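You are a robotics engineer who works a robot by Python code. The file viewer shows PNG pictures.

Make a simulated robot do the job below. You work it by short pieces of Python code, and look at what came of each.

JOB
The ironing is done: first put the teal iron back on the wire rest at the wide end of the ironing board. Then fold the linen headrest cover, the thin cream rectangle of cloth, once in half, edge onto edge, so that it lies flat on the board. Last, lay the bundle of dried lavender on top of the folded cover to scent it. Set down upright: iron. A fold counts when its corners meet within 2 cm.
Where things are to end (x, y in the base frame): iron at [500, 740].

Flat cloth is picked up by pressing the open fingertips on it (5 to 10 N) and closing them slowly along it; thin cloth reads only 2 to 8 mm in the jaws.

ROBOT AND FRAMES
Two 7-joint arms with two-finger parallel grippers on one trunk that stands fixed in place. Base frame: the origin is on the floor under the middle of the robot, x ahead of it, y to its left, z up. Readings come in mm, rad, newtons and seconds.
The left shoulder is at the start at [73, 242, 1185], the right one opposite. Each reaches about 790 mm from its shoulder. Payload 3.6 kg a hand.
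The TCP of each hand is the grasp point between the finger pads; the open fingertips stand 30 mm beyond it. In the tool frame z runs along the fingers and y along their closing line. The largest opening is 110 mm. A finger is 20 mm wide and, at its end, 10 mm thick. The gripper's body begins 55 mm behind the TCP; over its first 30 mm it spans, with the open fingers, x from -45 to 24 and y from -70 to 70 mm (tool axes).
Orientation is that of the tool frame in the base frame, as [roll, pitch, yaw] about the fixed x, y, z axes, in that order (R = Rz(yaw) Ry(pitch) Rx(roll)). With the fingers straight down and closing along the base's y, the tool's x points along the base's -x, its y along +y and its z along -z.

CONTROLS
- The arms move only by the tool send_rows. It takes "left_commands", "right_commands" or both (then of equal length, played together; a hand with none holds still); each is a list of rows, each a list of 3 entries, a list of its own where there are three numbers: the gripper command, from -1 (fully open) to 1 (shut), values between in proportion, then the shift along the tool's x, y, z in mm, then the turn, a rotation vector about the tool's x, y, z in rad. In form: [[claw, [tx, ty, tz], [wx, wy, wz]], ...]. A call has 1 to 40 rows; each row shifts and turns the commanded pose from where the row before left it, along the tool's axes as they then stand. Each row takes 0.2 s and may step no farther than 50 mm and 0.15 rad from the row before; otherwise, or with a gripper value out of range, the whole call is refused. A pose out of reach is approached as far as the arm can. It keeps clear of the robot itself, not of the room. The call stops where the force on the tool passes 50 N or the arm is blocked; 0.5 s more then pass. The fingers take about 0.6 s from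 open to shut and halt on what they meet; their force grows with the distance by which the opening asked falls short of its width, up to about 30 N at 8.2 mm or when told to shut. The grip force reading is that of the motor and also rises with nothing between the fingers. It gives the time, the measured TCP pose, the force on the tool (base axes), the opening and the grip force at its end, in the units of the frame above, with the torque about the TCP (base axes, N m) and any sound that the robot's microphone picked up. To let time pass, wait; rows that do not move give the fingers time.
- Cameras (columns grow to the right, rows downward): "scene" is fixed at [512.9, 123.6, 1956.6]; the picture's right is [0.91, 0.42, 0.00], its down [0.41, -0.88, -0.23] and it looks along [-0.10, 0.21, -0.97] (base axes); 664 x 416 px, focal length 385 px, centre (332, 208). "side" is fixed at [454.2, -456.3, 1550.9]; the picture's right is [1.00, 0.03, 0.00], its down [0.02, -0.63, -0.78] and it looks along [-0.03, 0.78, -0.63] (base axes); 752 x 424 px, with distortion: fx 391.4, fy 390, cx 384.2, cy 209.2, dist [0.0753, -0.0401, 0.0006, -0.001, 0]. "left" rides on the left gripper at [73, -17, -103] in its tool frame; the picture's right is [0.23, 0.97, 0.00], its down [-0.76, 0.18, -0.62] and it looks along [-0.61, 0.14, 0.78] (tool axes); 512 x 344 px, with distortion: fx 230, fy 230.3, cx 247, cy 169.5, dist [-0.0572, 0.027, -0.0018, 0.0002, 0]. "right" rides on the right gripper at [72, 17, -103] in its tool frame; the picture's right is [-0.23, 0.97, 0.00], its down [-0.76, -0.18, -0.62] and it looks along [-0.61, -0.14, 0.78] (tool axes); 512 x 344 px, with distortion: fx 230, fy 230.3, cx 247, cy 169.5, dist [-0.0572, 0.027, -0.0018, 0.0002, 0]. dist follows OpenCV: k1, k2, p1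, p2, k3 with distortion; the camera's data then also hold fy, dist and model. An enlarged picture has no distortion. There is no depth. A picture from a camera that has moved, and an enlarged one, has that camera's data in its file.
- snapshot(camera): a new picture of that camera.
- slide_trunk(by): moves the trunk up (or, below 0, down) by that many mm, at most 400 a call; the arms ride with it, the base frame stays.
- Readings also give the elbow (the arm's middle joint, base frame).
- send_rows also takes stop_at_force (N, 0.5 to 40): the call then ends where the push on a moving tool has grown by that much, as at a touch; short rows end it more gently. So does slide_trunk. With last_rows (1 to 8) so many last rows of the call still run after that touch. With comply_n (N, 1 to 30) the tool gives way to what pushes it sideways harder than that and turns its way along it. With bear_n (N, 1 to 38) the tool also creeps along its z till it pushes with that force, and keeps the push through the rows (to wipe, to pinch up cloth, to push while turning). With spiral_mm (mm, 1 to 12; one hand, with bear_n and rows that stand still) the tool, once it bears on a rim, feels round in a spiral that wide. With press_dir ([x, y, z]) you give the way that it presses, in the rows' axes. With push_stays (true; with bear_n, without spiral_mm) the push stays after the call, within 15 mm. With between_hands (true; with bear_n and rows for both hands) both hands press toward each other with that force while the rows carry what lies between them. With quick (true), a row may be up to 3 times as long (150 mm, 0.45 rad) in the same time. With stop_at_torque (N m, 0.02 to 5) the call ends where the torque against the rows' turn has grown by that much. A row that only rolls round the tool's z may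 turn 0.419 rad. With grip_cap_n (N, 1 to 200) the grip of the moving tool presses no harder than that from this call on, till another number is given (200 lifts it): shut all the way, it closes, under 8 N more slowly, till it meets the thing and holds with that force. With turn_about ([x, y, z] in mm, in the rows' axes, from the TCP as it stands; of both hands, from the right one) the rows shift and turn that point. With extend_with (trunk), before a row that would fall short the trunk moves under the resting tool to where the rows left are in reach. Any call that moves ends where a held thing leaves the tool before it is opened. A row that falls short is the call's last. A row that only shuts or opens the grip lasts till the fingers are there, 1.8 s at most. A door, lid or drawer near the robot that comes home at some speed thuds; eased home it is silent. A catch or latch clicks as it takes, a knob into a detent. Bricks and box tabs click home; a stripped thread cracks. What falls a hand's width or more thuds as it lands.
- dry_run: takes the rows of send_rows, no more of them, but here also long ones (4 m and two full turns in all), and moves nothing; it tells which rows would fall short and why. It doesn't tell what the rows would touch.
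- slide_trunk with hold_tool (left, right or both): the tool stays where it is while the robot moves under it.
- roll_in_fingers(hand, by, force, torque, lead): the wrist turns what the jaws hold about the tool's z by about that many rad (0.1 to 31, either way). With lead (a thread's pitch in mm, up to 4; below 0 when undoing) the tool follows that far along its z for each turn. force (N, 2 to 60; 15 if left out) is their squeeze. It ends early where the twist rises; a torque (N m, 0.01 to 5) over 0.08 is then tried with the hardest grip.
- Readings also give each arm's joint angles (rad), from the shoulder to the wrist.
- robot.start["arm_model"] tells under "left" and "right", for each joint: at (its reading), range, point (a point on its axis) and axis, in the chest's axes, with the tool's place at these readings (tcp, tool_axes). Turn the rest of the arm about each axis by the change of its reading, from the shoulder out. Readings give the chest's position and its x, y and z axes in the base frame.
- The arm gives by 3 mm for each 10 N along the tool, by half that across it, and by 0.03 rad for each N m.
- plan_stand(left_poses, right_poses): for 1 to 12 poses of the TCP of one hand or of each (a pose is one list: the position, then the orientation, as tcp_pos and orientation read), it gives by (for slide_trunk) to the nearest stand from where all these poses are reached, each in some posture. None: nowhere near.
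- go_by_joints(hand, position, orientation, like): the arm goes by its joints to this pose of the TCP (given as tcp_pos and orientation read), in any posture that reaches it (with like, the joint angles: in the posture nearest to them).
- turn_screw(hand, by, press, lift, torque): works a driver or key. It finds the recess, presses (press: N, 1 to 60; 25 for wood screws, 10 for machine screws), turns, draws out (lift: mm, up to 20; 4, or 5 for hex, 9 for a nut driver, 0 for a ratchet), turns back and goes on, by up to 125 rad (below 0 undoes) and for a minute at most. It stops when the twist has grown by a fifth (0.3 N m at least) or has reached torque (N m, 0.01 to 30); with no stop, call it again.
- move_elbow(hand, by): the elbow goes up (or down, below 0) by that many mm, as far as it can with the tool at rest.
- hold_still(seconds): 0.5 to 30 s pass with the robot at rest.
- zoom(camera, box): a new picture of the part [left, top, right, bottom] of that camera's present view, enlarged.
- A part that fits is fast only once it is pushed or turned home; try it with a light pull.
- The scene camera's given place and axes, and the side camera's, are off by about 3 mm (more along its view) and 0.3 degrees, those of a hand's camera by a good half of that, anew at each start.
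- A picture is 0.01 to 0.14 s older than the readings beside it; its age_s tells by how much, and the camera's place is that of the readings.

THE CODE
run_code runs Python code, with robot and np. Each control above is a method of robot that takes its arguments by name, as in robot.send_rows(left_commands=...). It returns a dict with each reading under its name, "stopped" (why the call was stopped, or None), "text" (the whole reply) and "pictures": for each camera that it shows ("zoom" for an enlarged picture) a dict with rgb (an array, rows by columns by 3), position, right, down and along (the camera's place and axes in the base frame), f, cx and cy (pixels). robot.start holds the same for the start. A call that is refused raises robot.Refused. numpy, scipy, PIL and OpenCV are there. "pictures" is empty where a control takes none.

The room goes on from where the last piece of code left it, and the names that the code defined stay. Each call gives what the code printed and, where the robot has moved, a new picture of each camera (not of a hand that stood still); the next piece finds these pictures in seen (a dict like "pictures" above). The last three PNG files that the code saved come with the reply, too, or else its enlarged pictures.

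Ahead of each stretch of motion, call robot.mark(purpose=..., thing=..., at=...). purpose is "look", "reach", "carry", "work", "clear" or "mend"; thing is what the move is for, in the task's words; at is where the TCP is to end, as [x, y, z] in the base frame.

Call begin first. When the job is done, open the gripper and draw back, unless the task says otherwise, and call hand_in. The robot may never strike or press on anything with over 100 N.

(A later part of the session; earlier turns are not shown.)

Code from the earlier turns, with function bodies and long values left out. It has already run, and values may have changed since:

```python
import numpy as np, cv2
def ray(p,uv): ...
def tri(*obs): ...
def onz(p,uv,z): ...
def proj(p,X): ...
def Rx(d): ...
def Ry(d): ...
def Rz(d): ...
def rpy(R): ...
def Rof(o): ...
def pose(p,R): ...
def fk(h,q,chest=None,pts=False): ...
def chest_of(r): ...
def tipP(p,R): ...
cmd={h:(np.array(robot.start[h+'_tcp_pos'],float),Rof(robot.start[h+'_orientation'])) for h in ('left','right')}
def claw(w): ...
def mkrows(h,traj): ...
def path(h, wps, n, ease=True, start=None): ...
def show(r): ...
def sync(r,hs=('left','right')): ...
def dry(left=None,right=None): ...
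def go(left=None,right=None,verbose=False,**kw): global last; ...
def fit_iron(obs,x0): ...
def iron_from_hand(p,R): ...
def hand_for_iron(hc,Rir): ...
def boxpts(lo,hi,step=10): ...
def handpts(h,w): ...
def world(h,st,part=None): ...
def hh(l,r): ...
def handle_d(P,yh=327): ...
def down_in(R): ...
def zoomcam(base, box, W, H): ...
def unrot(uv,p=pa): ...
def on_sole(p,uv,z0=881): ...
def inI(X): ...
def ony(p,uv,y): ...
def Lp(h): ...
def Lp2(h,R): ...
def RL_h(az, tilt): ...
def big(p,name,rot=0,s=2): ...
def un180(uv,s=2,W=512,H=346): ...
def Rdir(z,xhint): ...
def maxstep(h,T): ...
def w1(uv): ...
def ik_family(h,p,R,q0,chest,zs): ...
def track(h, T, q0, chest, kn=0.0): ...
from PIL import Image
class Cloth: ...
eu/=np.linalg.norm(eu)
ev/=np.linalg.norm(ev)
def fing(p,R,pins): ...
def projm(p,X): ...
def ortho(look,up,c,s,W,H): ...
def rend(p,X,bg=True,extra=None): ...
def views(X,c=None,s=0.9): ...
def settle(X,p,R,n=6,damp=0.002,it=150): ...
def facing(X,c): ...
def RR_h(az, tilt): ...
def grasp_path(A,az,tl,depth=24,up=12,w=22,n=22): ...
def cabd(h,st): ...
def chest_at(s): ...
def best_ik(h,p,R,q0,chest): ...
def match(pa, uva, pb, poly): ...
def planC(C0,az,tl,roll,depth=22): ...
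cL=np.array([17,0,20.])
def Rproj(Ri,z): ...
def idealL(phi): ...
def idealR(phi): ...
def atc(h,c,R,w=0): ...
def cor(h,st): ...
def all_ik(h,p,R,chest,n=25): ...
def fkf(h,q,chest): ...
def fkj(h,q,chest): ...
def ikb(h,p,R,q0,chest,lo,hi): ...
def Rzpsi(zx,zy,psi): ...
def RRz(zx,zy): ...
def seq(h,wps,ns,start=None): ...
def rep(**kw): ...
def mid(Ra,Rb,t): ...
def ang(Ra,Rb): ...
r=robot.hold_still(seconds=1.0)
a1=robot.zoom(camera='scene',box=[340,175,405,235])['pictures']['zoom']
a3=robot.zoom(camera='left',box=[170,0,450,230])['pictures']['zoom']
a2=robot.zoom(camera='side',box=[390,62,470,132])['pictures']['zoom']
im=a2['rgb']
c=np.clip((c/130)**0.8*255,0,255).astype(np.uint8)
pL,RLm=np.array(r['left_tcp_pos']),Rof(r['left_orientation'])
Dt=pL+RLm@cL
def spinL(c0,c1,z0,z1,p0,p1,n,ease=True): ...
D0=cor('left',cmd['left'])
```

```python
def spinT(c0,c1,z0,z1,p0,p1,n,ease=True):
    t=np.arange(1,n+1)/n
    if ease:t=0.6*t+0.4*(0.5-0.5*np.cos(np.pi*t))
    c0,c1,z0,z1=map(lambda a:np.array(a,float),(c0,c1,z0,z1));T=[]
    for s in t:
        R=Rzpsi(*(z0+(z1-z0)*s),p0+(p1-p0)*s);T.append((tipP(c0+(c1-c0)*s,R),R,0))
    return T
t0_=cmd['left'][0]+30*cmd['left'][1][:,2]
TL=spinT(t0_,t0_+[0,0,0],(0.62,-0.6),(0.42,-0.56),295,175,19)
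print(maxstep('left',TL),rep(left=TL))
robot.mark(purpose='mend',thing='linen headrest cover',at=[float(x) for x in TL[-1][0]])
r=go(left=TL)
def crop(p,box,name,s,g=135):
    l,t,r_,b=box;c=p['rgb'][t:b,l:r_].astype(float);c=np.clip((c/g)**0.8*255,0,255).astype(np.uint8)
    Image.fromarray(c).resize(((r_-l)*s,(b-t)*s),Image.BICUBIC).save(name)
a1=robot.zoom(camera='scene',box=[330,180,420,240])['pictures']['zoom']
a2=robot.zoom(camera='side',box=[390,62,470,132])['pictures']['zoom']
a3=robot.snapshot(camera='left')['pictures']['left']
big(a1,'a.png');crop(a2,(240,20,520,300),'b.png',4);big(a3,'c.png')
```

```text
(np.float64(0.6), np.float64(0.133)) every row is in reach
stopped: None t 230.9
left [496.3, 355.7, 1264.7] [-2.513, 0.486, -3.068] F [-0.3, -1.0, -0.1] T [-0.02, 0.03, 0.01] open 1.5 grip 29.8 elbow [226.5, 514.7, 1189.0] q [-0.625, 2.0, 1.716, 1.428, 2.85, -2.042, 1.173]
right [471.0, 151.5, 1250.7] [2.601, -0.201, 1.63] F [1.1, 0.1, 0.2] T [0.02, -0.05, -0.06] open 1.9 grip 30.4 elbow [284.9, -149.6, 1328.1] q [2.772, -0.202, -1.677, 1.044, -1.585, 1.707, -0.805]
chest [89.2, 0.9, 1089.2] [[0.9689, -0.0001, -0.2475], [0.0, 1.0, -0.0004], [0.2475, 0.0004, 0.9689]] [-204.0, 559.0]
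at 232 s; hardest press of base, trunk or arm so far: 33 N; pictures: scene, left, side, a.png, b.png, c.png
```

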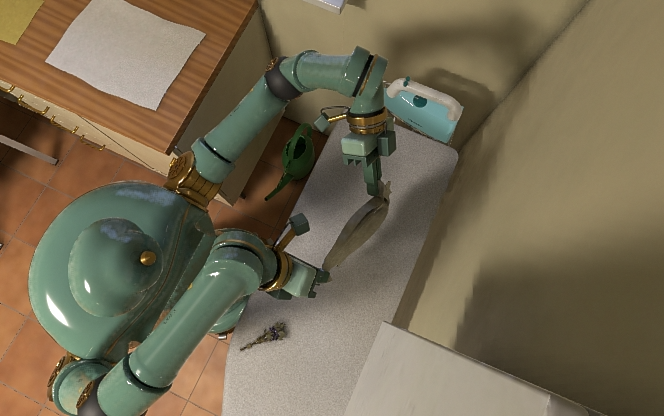

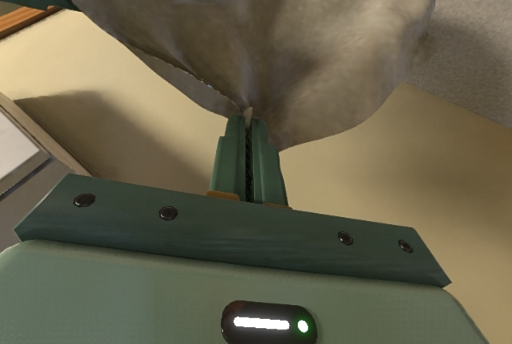

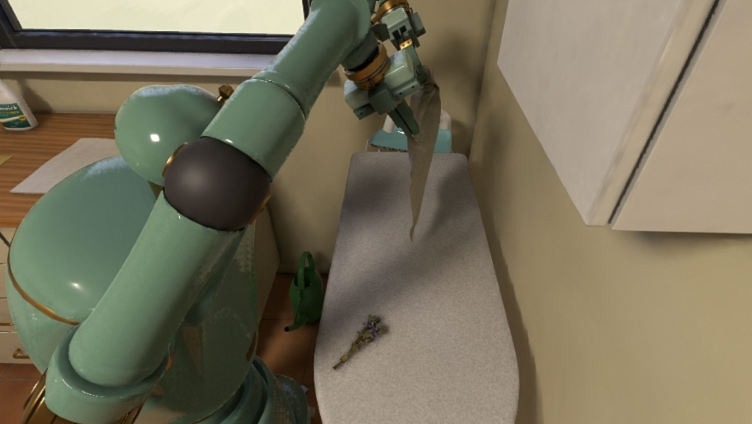

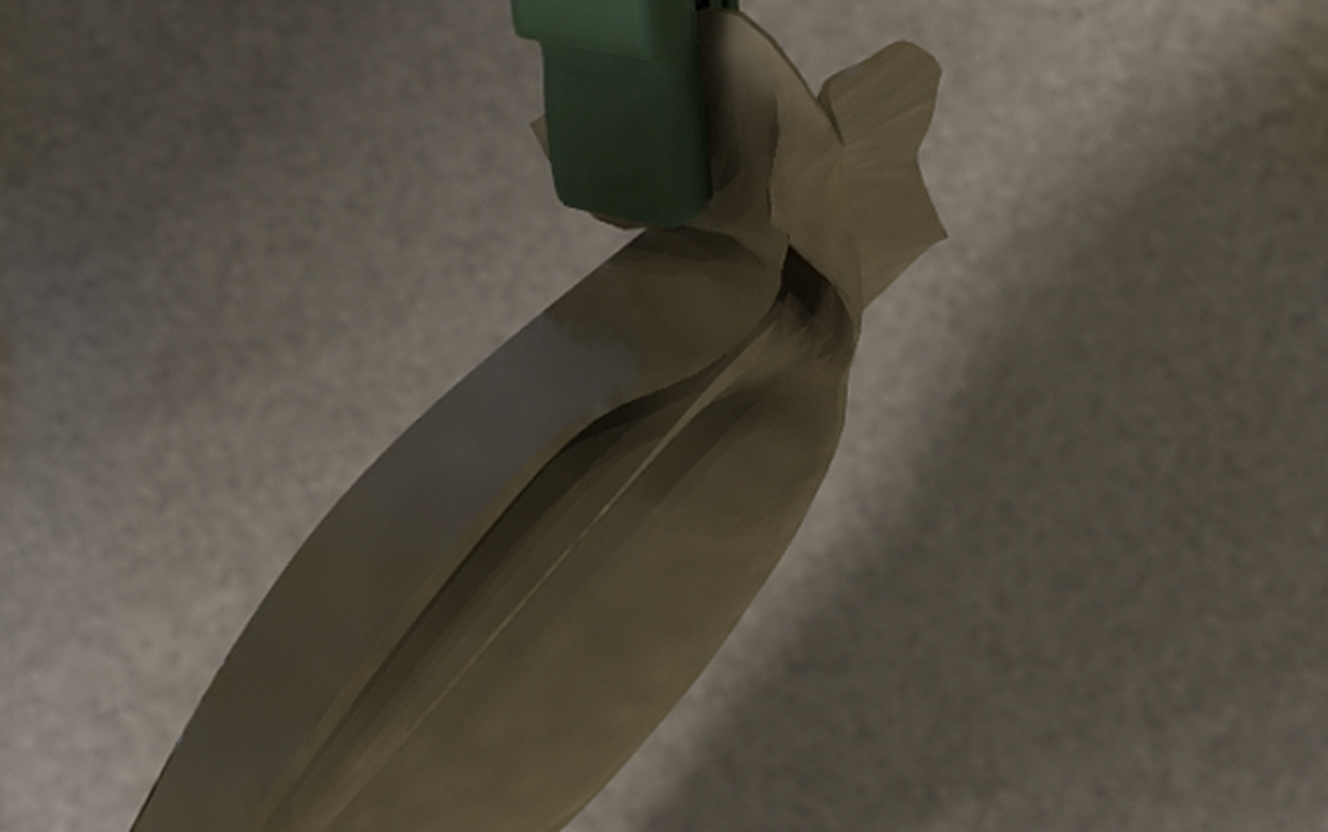

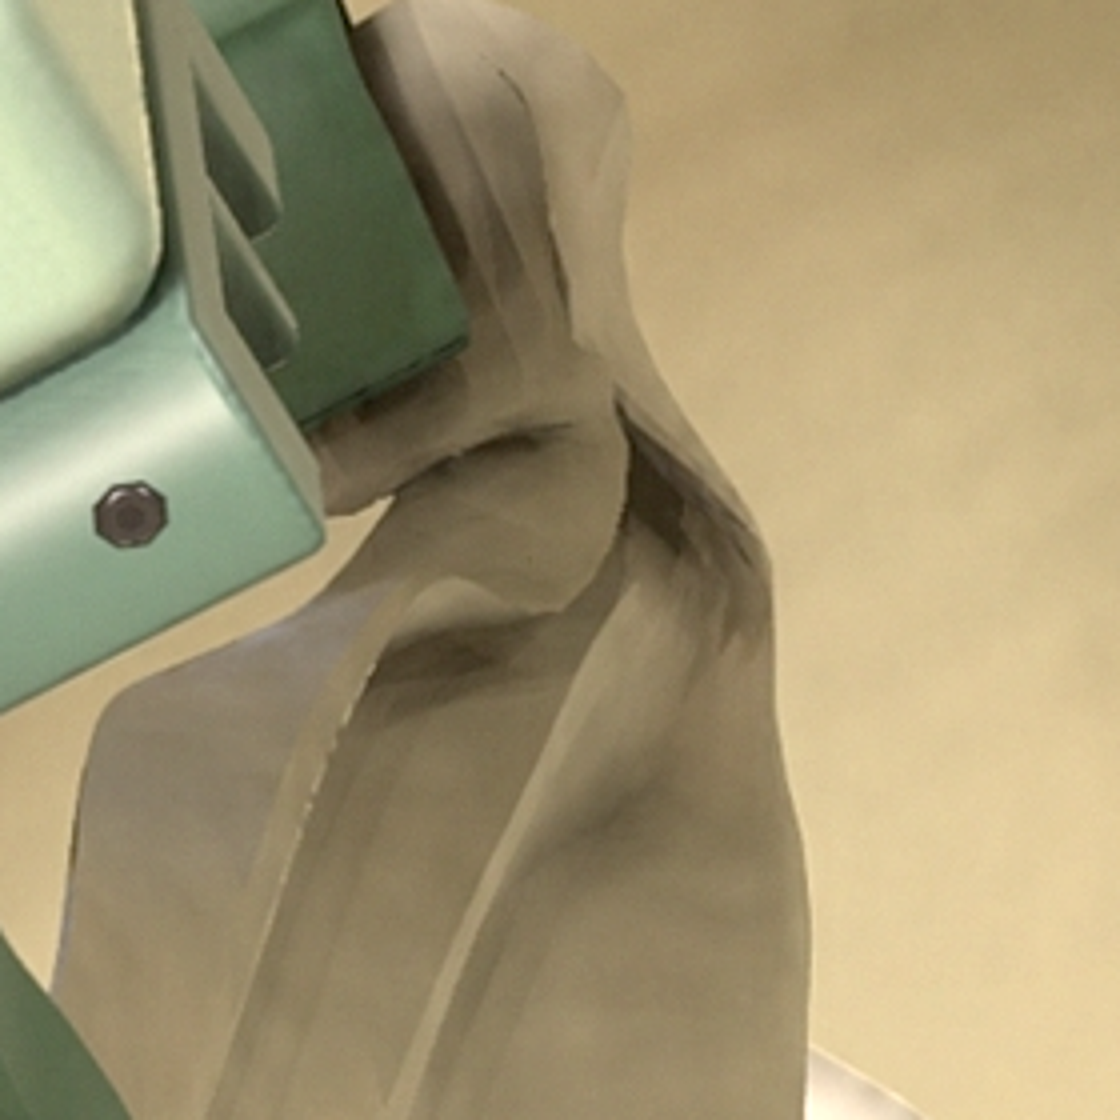

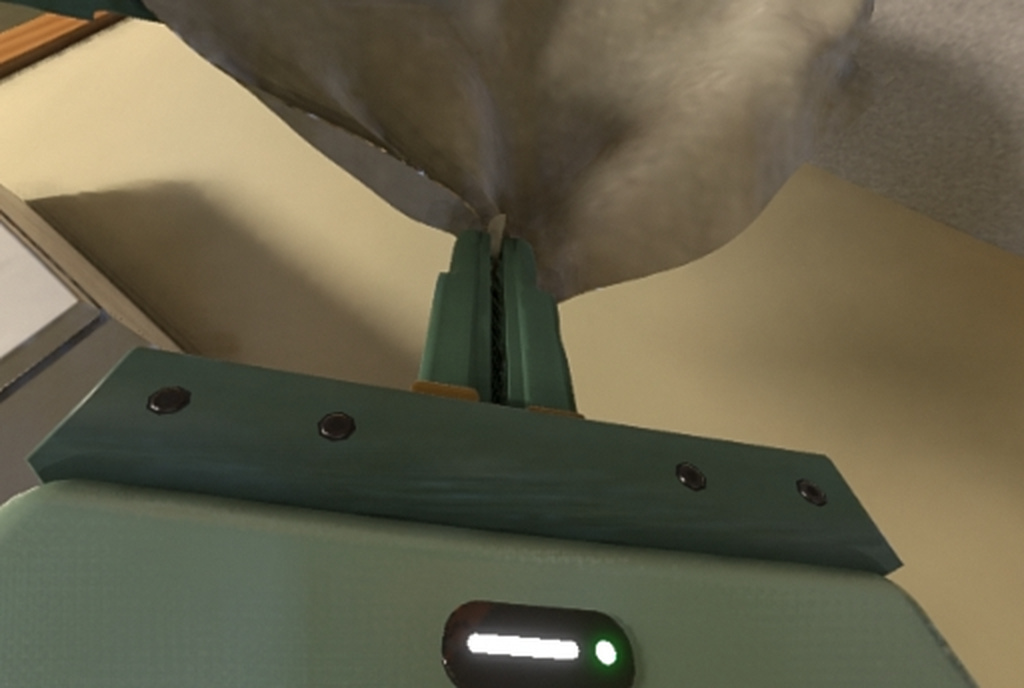

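```python
t0_=cmd['left'][0]+30*cmd['left'][1][:,2]
padL=np.array([10,0,30.]);padR=np.array([10,0,10.])
def gap(a,b):return round(float(np.linalg.norm(a[0]+a[1]@padL-b[0]-b[1]@padR)))
opts=[]
for x0,zl,ps,zr in ((410,(0.55,-0.62),290,(0.3,0.15)),(410,(0.62,-0.6),285,(0.35,0.2)),(420,(0.62,-0.6),280,(0.4,0.2)),(430,(0.62,-0.6),280,(0.4,0.25))):
    TL=spinT(t0_,(x0+5,342,1222),(0.42,-0.56),zl,175,ps,20)
    TR=path('right',[atc('right',(x0,116,1236),RRz(*zr))],20)
    TL2=path('left',[(tipP((660,342,1010),Rzpsi(0.5,-0.6,275)),Rzpsi(0.5,-0.6,275),0)],18,start=TL[-1])
    TR2=path('right',[atc('right',(650,116,1022),RRz(0.62,0.08))],18,start=TR[-1])
    t=rep(left=TL+TL2,right=TR+TR2);print(x0,zl,ps,zr,t,[gap(a,b) for a,b in zip((TL+TL2)[::4],(TR+TR2)[::4])],maxstep('left',TL),round(min(hh(a,b) for a,b in zip(TL[::3],TR[::3]))))
    if 'every row' in t:opts.append((TL,TR))
TL,TR=opts[0]
robot.mark(purpose='work',thing='linen headrest cover',at=[float(x) for x in TR[-1][0]])
r=go(left=TL,right=TR)
r=robot.hold_still(seconds=1.0);print(r['left_mean force'],r['right_mean force'])
a1=robot.zoom(camera='scene',box=[250,170,410,290])['pictures']['zoom']
a2=robot.zoom(camera='side',box=[270,60,500,280])['pictures']['zoom']
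big(a1,'a.png');big(a2,'b.png')
```

```text
410 (0.55, -0.62) 290 (0.3, 0.15) every row is in reach [178, 179, 182, 188, 195, 198, 197, 197, 197, 196] (np.float64(6.3), np.float64(0.122)) 103
410 (0.62, -0.6) 285 (0.35, 0.2) every row is in reach [178, 179, 183, 189, 195, 198, 197, 197, 197, 196] (np.float64(6.4), np.float64(0.115)) 103
420 (0.62, -0.6) 280 (0.4, 0.2) every row is in reach [178, 179, 183, 189, 195, 198, 197, 197, 196, 196] (np.float64(5.8), np.float64(0.11)) 103
430 (0.62, -0.6) 280 (0.4, 0.25) every row is in reach [178, 179, 183, 189, 195, 198, 198, 197, 197, 196] (np.float64(5.2), np.float64(0.11)) 103
stopped: None t 236.8
left [397.4, 359.5, 1240.4] [-2.629, -0.881, -1.477] F [0.0, -2.8, 0.4] T [-0.09, -0.03, -0.04] open 2.0 grip 30.0 elbow [102.4, 548.9, 1140.4] q [0.944, 1.702, 0.147, 1.913, 2.841, -1.628, 2.978]
right [403.7, 130.3, 1250.8] [2.828, -0.15, 1.595] F [0.0, 3.2, 0.1] T [0.01, -0.03, 0.0] open 1.9 grip 29.5 elbow [281.5, -167.6, 1340.1] q [2.787, -0.148, -1.585, 1.127, -1.527, 1.943, -0.85]
chest [88.1, 0.6, 1093.3] [[0.9698, -0.0001, -0.244], [0.0, 1.0, -0.0004], [0.244, 0.0003, 0.9698]] [-204.0, 559.0]
[0.02, -3.21, 0.8] [-0.14, 3.32, -0.81]
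at 238 s; hardest press of base, trunk or arm so far: 33 N; pictures: scene, right, left, side, a.png, b.png
```

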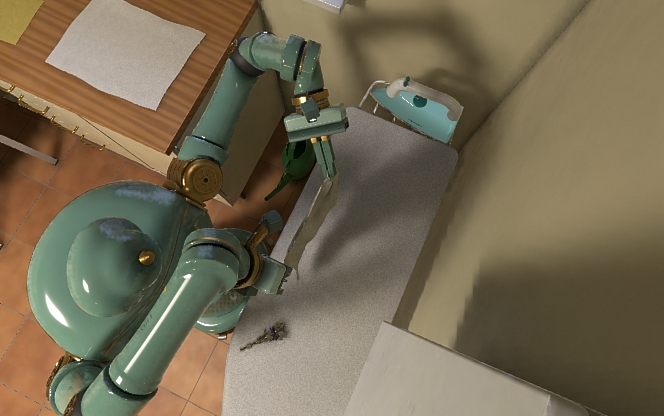

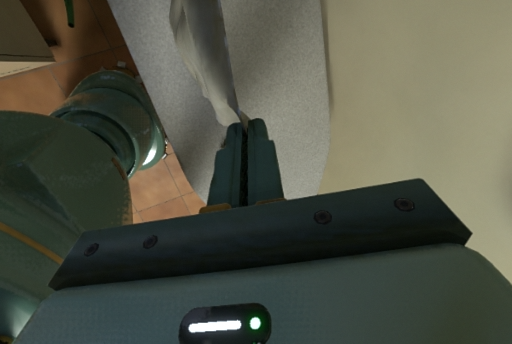

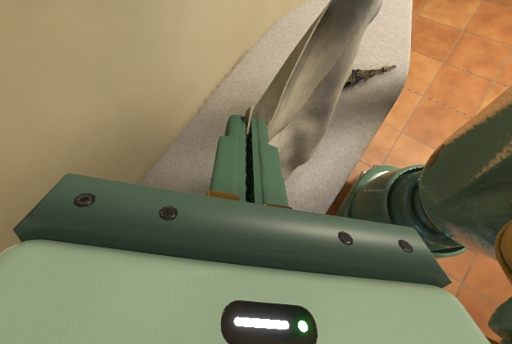

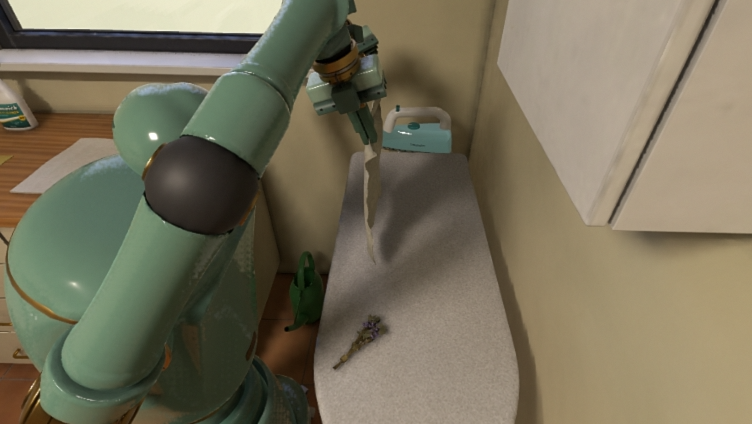

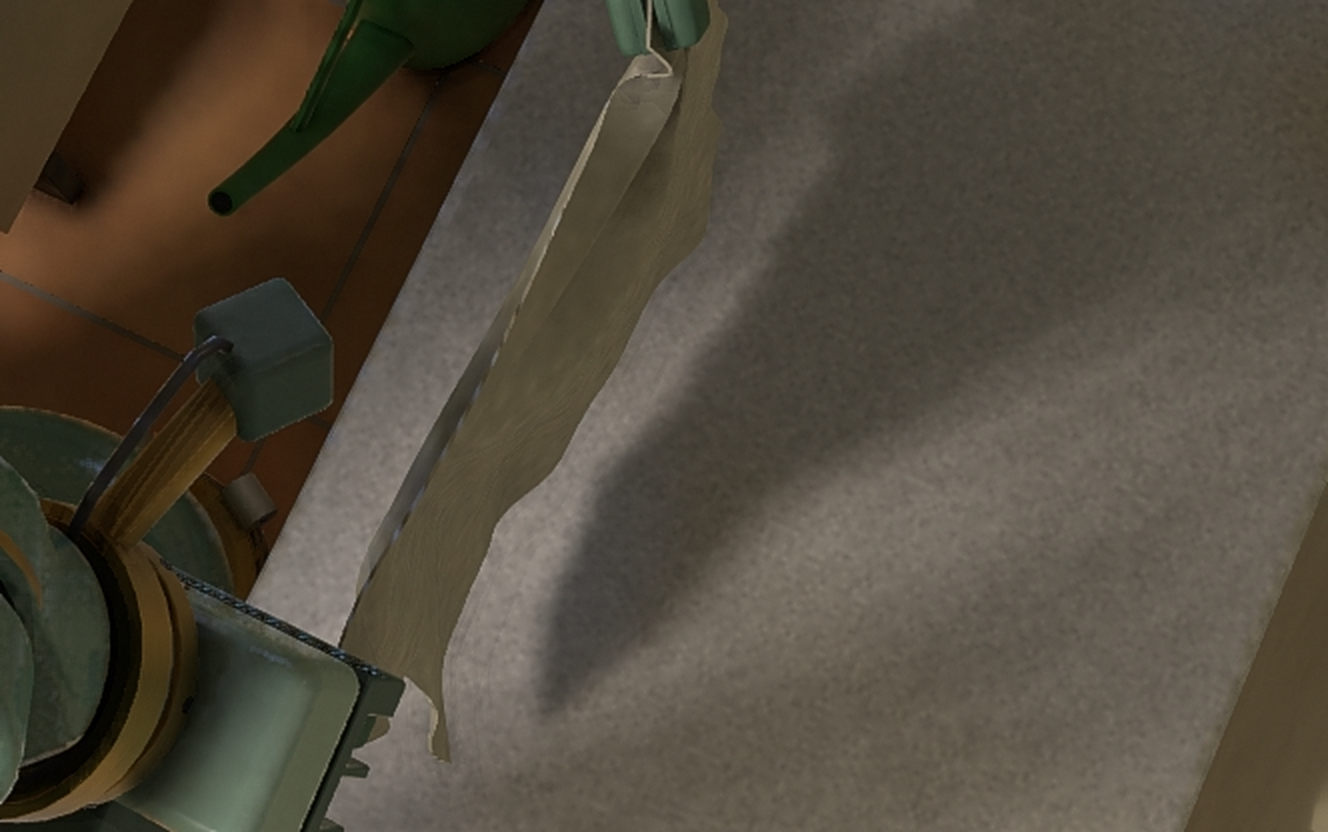

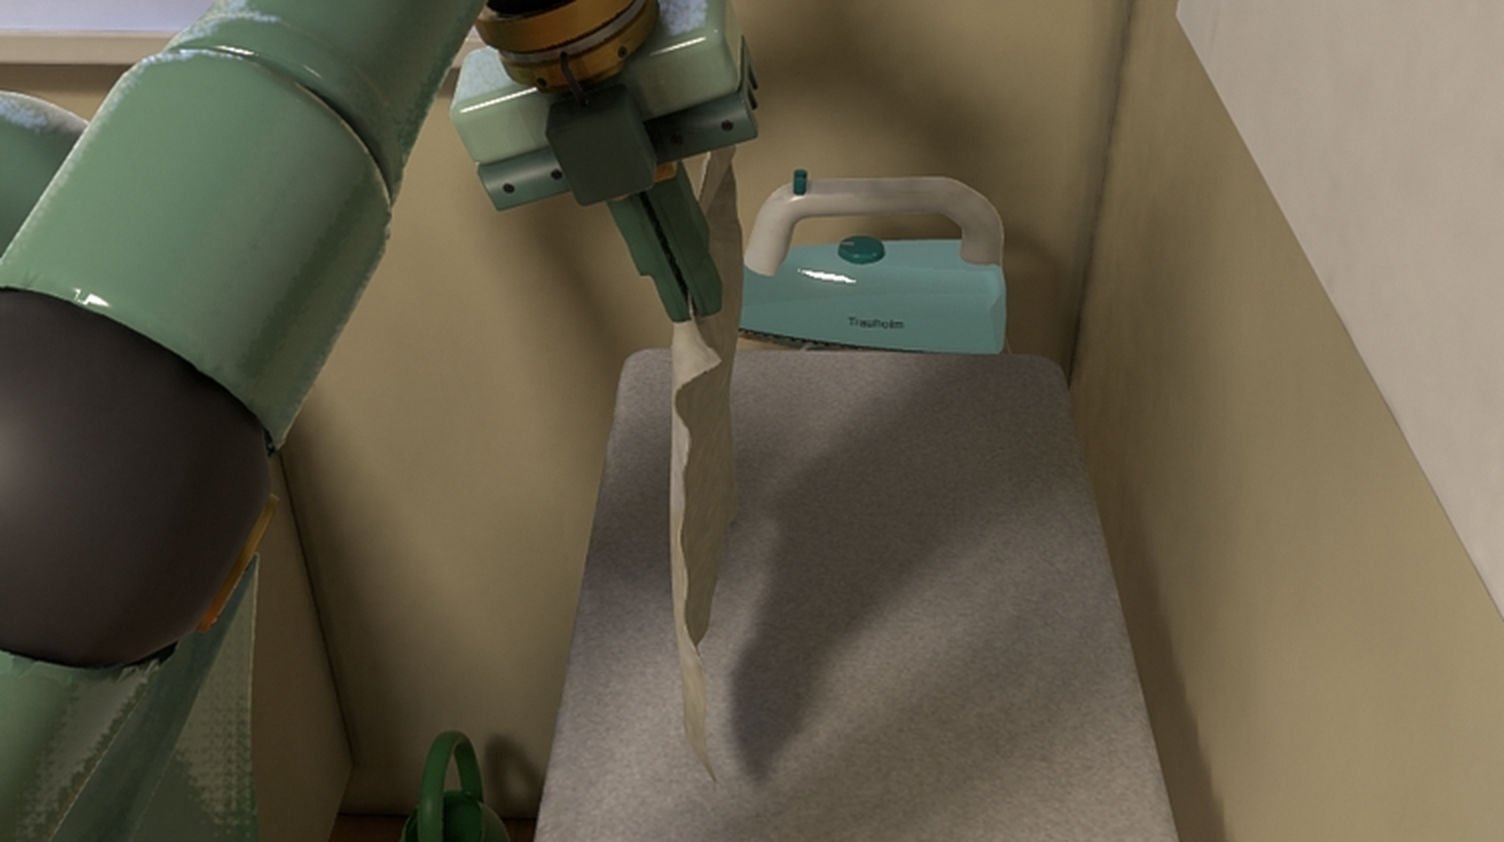

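```python
a1=robot.zoom(camera='scene',box=[290,150,370,200])['pictures']['zoom']
a3=robot.zoom(camera='left',box=[200,50,350,180])['pictures']['zoom']
a4=robot.zoom(camera='right',box=[130,0,330,150])['pictures']['zoom']
crop(a1,(230,130,430,330),'a.png',5,170);big(a3,'b.png',0,3);big(a4,'c.png',0,3)
pL,RLm=np.array(r['left_tcp_pos']),Rof(r['left_orientation'])
Dt=pL+RLm@cL
for s_ in (0,15,30):print(s_,(proj(a1,Dt+RLm@ev*s_)-[230,130])*5,(proj(a1,Dt+RLm@eu*s_)-[230,130])*5,proj(a3,Dt+RLm@ev*s_)*3)
```

```text
0 [487.7 419.9] [487.7 419.9] [580.3 511.1]
15 [584.2 641.6] [516.8 202.5] [559.2 509.3]
30 [678.2 857.3] [545.1  -9.4] [541.9 507.8]
at 238 s; hardest press of base, trunk or arm so far: 33 N; pictures: a.png, b.png, c.png
```

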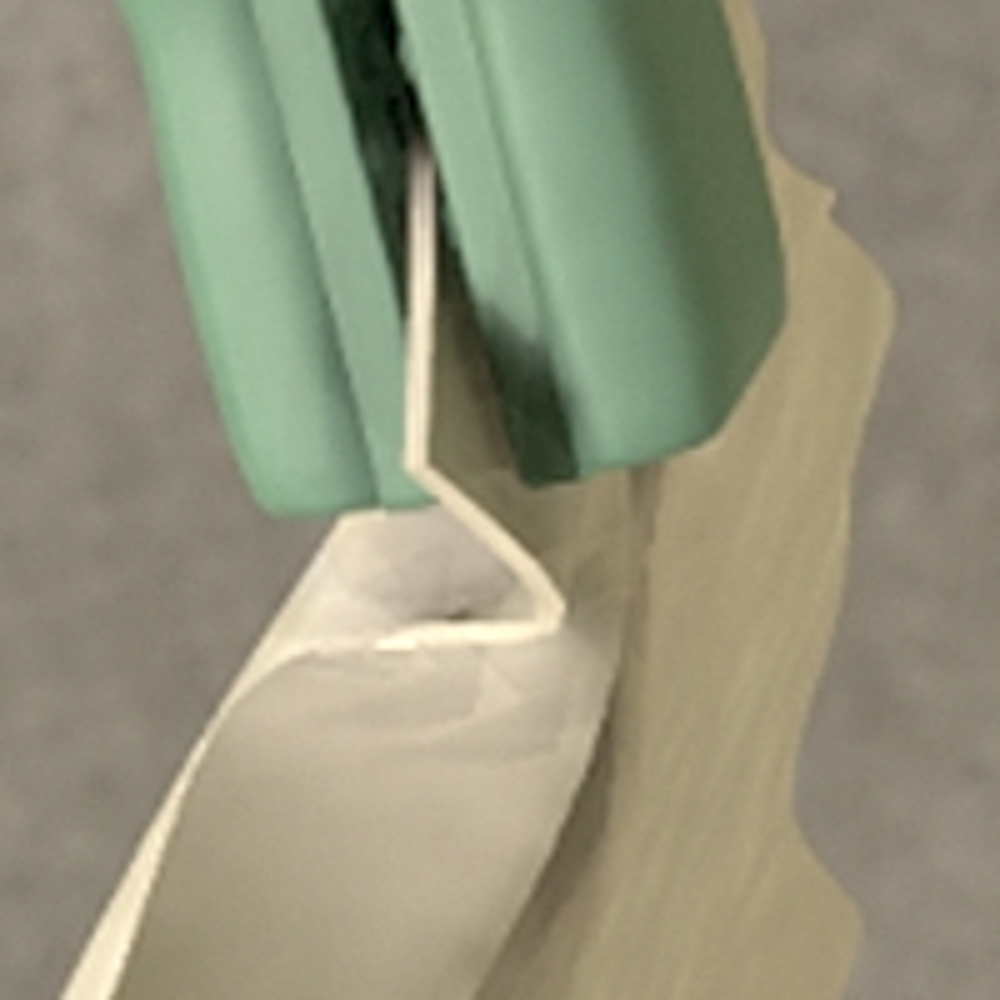

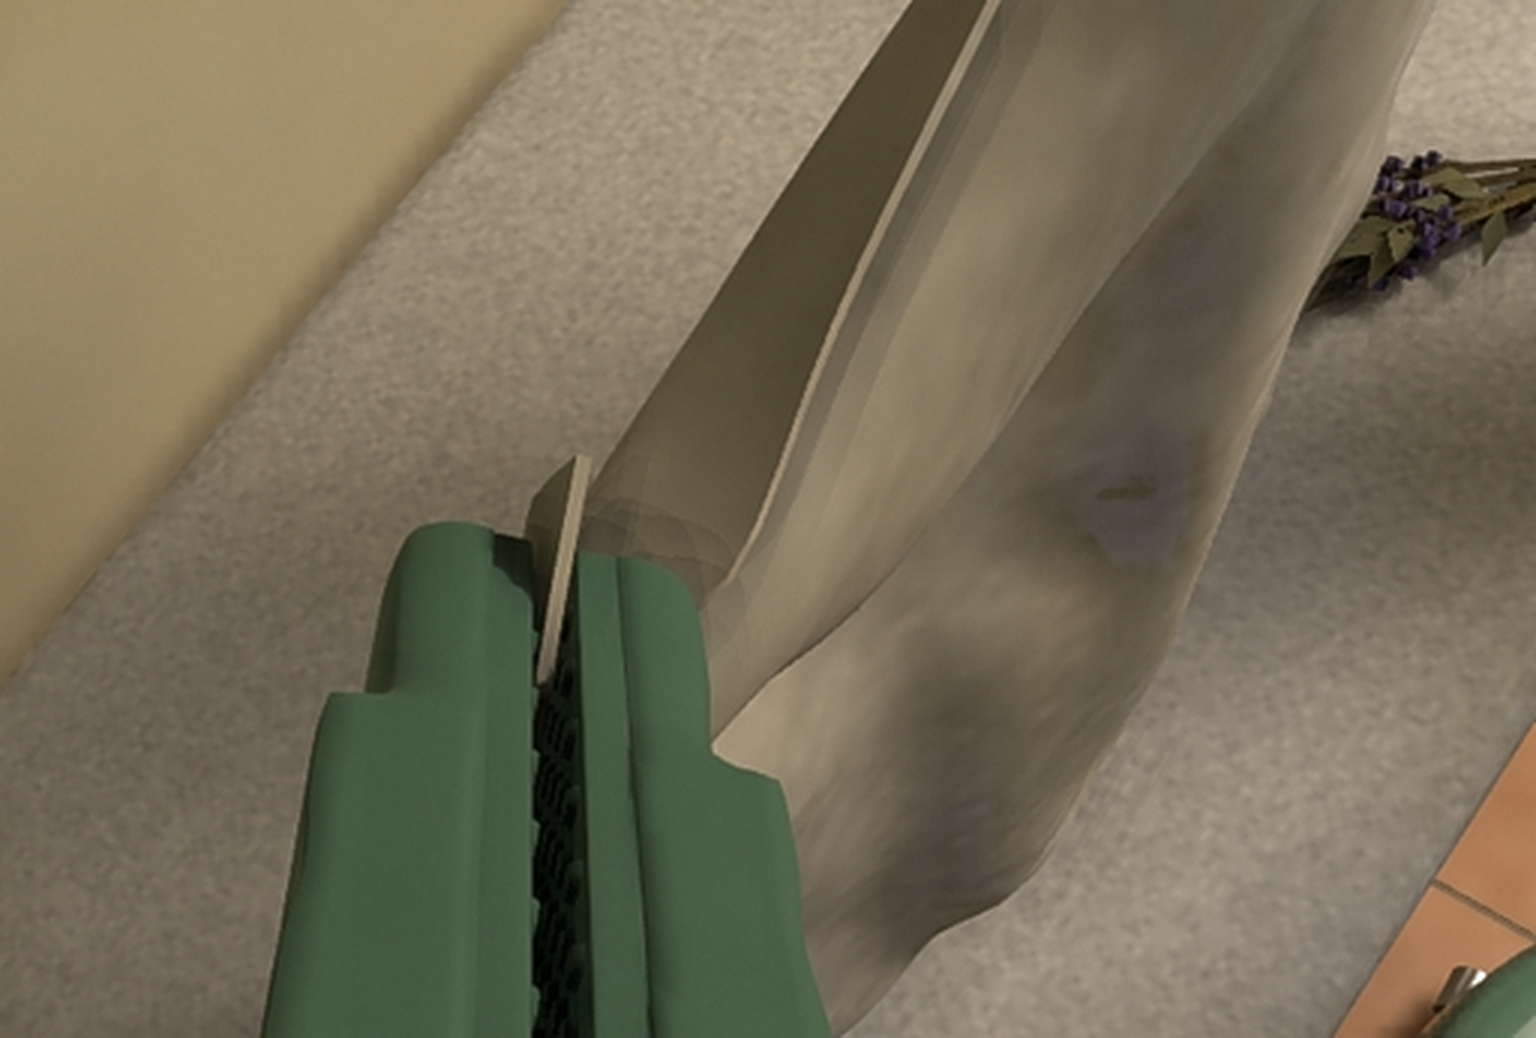

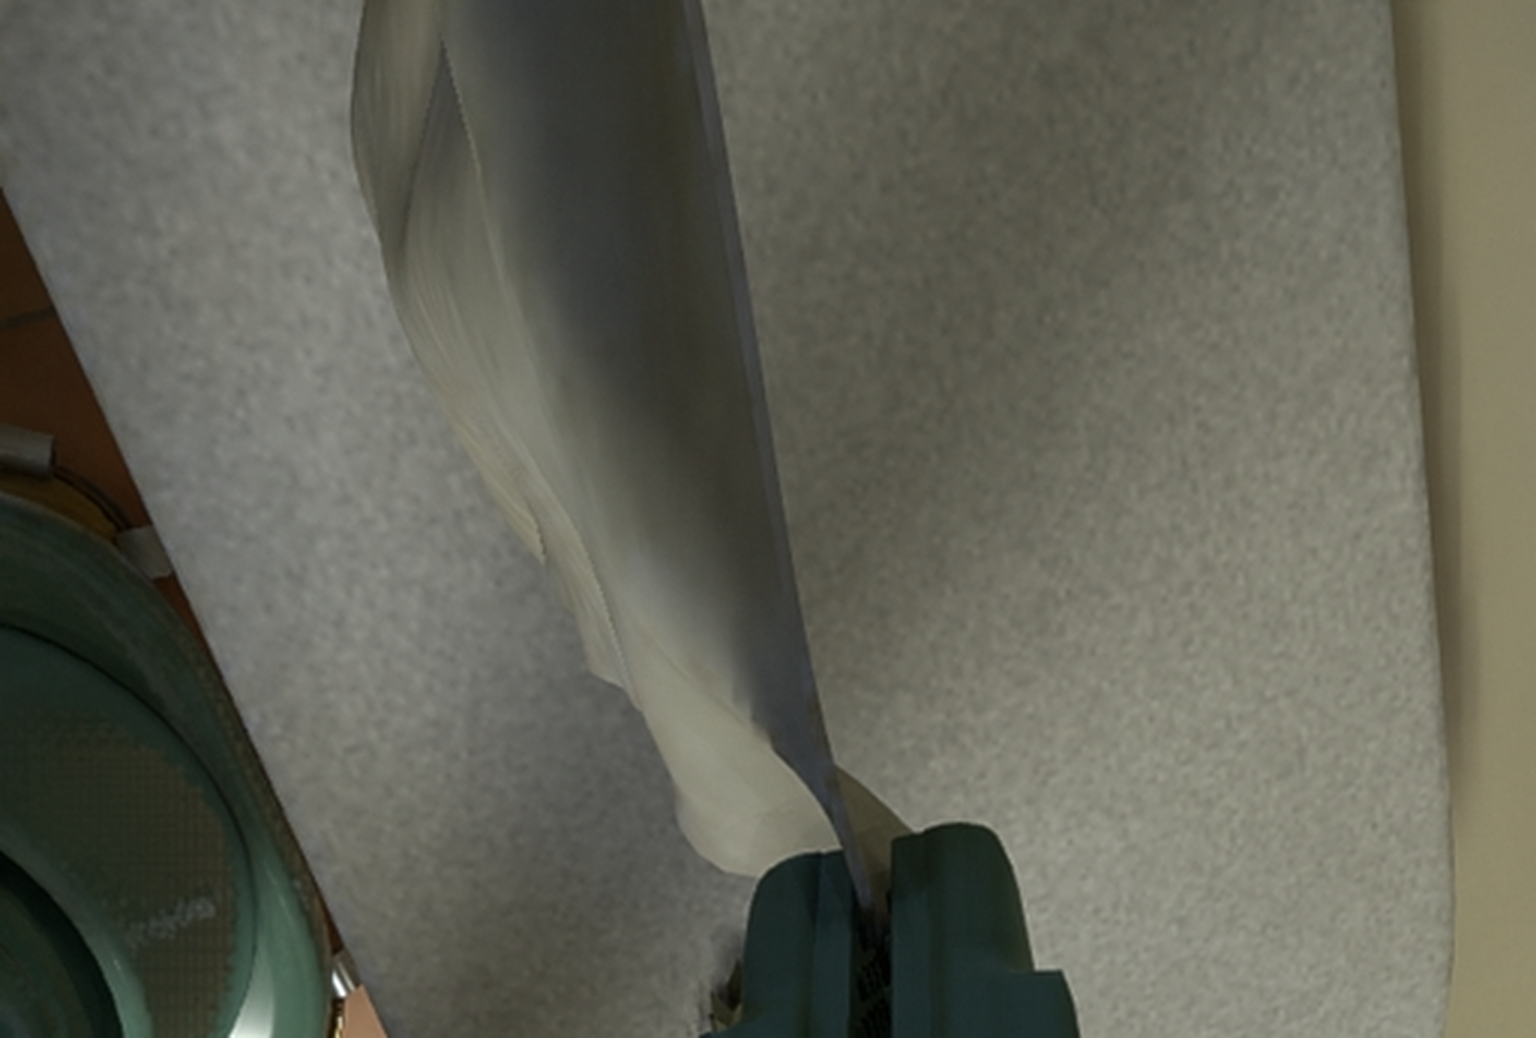

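```python
sc=robot.zoom(camera='scene',box=[270,160,370,290])['pictures']['zoom']
sd=robot.zoom(camera='side',box=[330,170,430,275])['pictures']['zoom']
lc=robot.zoom(camera='left',box=[240,0,400,200])['pictures']['zoom']
big(sc,'a.png',0,3);big(sd,'b.png');big(lc,'c.png',0,3)
for nm,P in (('B',(415,110,905)),('A',(420,355,930))):print(nm,proj(sc,P)*3,proj(sd,P)*2,proj(lc,P)*3)
```

```text
B [ 771.5 1235.2] [711.  845.9] [802.9 601.9]
A [1152.7  444.6] [764.3 223.2] [ 449.1 1063.9]
at 238 s; hardest press of base, trunk or arm so far: 33 N; pictures: a.png, b.png, c.png
```

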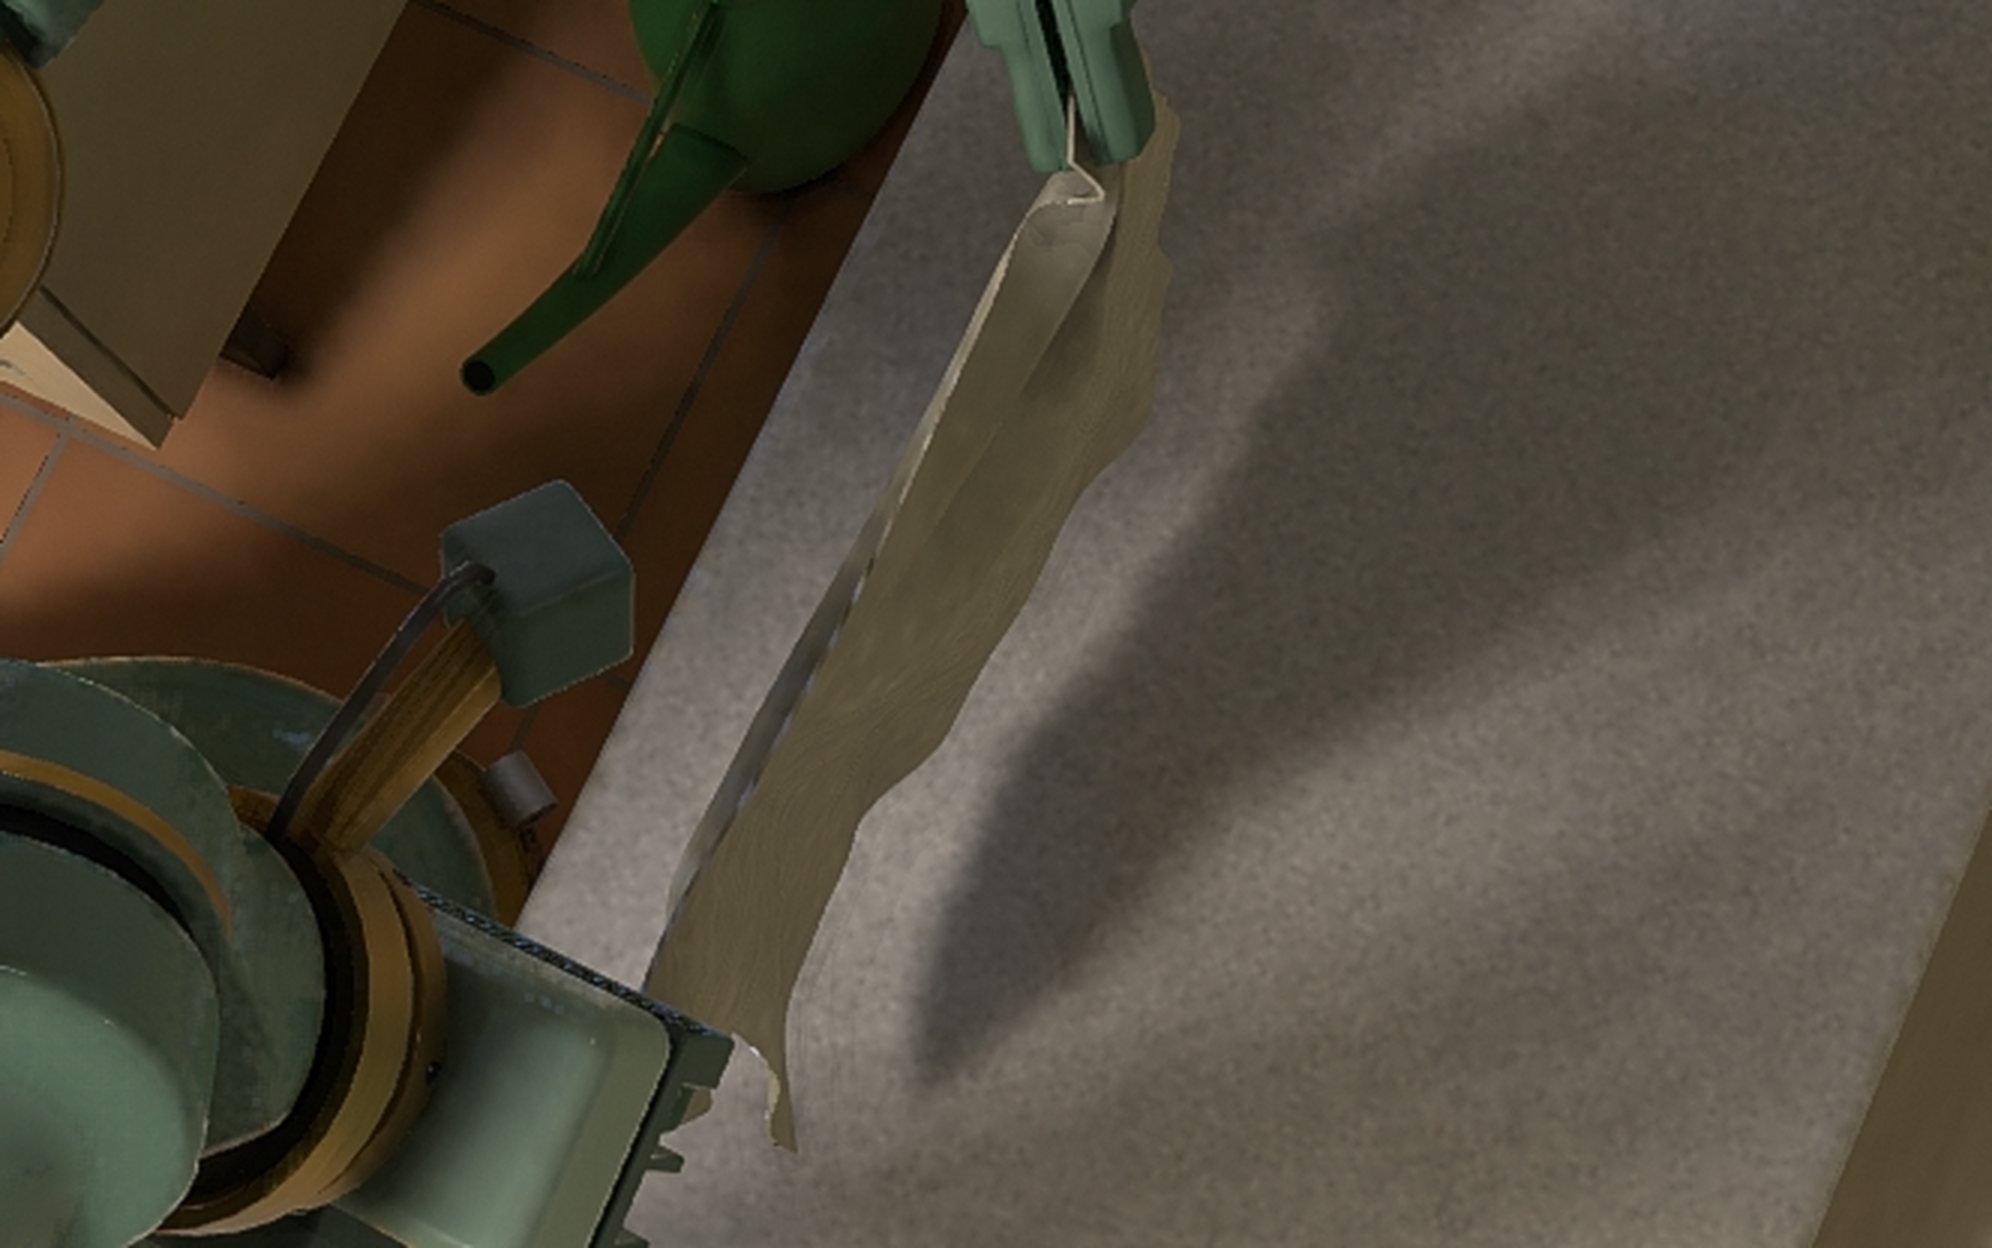

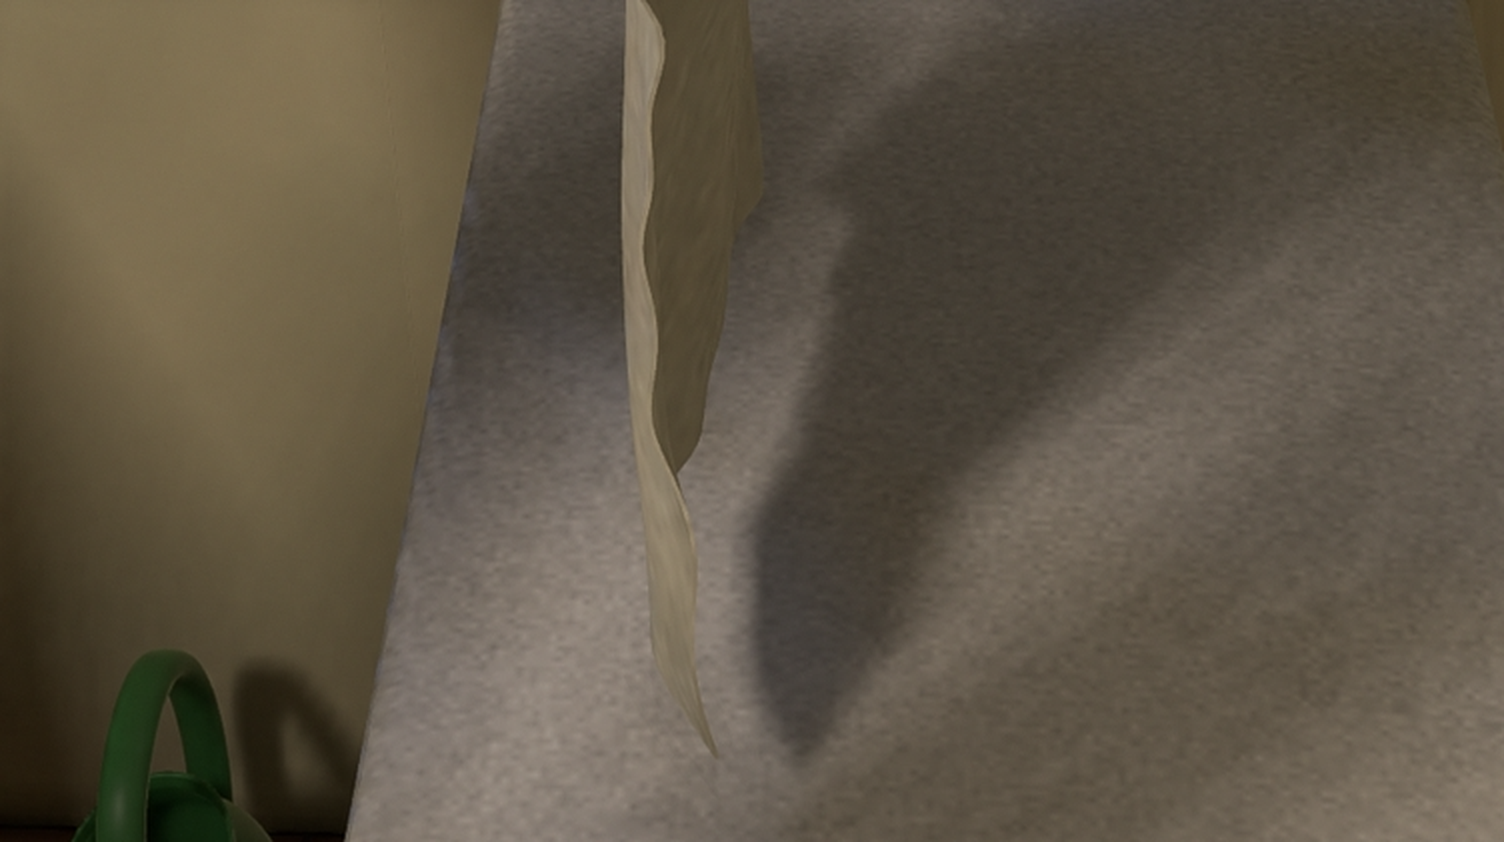

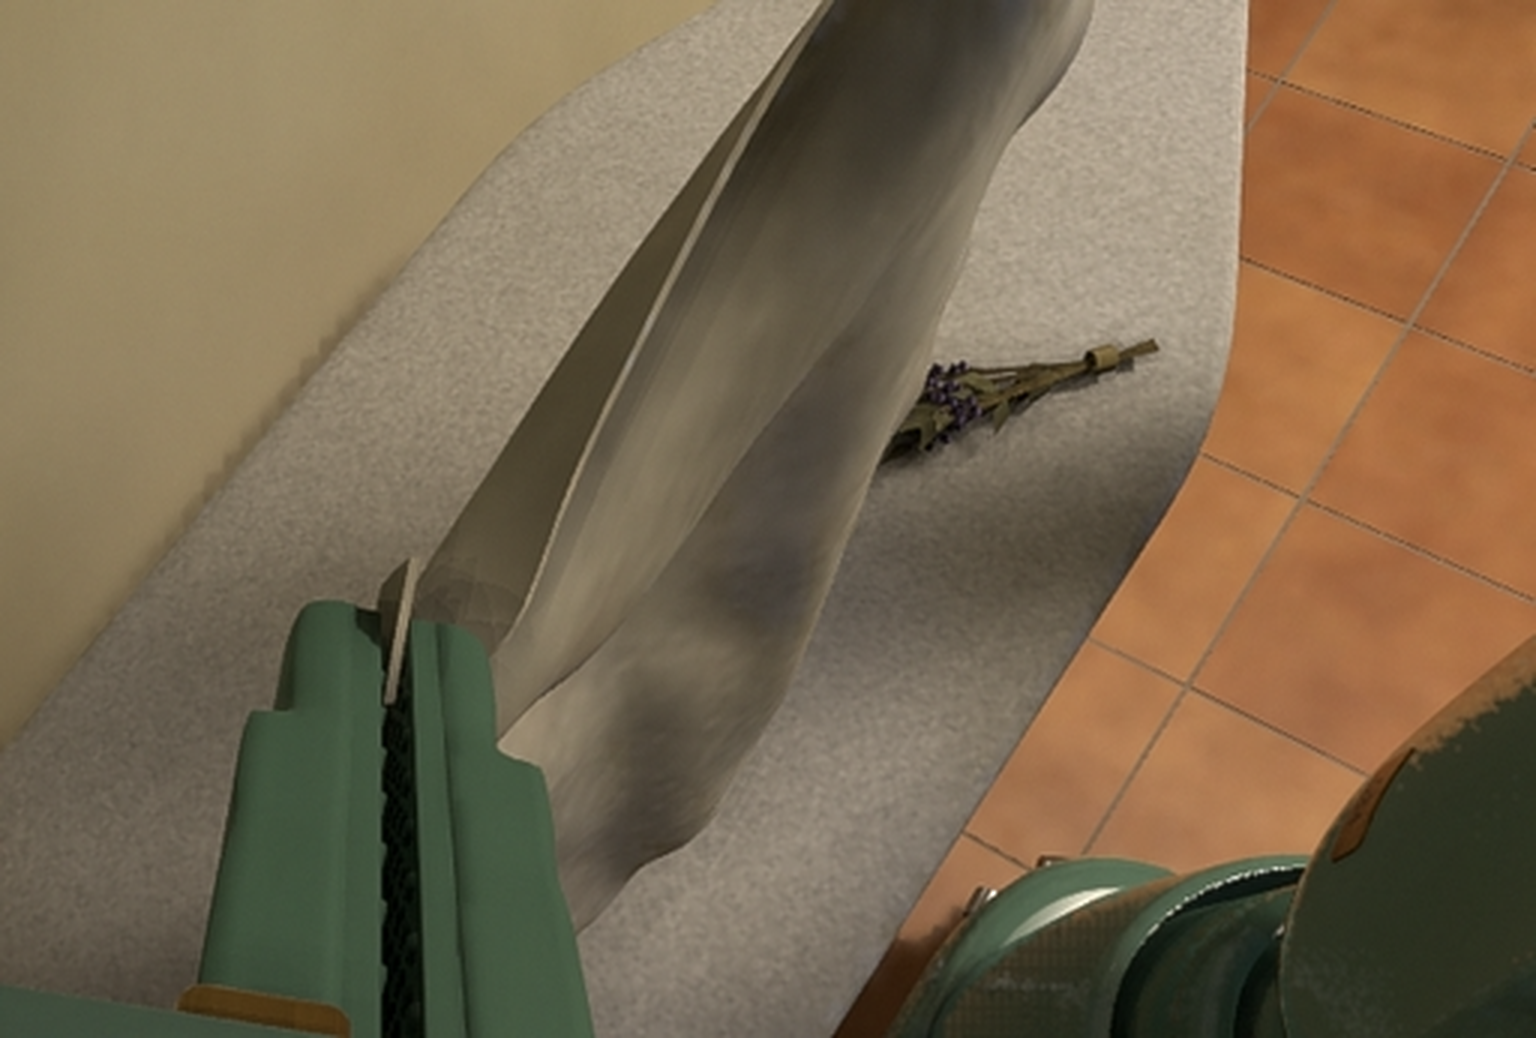

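```python
print('B',tri((sc,(796/3,1150/3)),(sd,(718/2,757/2))))
print('A',tri((sc,(1152/3,400/3)),(sd,(763/2,190/2))))
print('m',tri((sc,(938/3,750/3)),(sd,(700/2,440/2))))
print('wall?',[onz(sc,np.array(uv)/3,881).round(0) for uv in ((1810,1245),(1990,790))])
```

```text
B (array([413.9, 133.7, 914.9]), array([1.9, 1.9]))
A (array([417.1, 365.3, 936.2]), array([2.2, 2.2]))
m (array([403.2, 249.9, 928.2]), array([1.6, 1.6]))
wall? [array([683., 230., 881.]), array([682., 373., 881.])]
at 238 s; hardest press of base, trunk or arm so far: 33 N; pictures: none, as the robot has not moved
```

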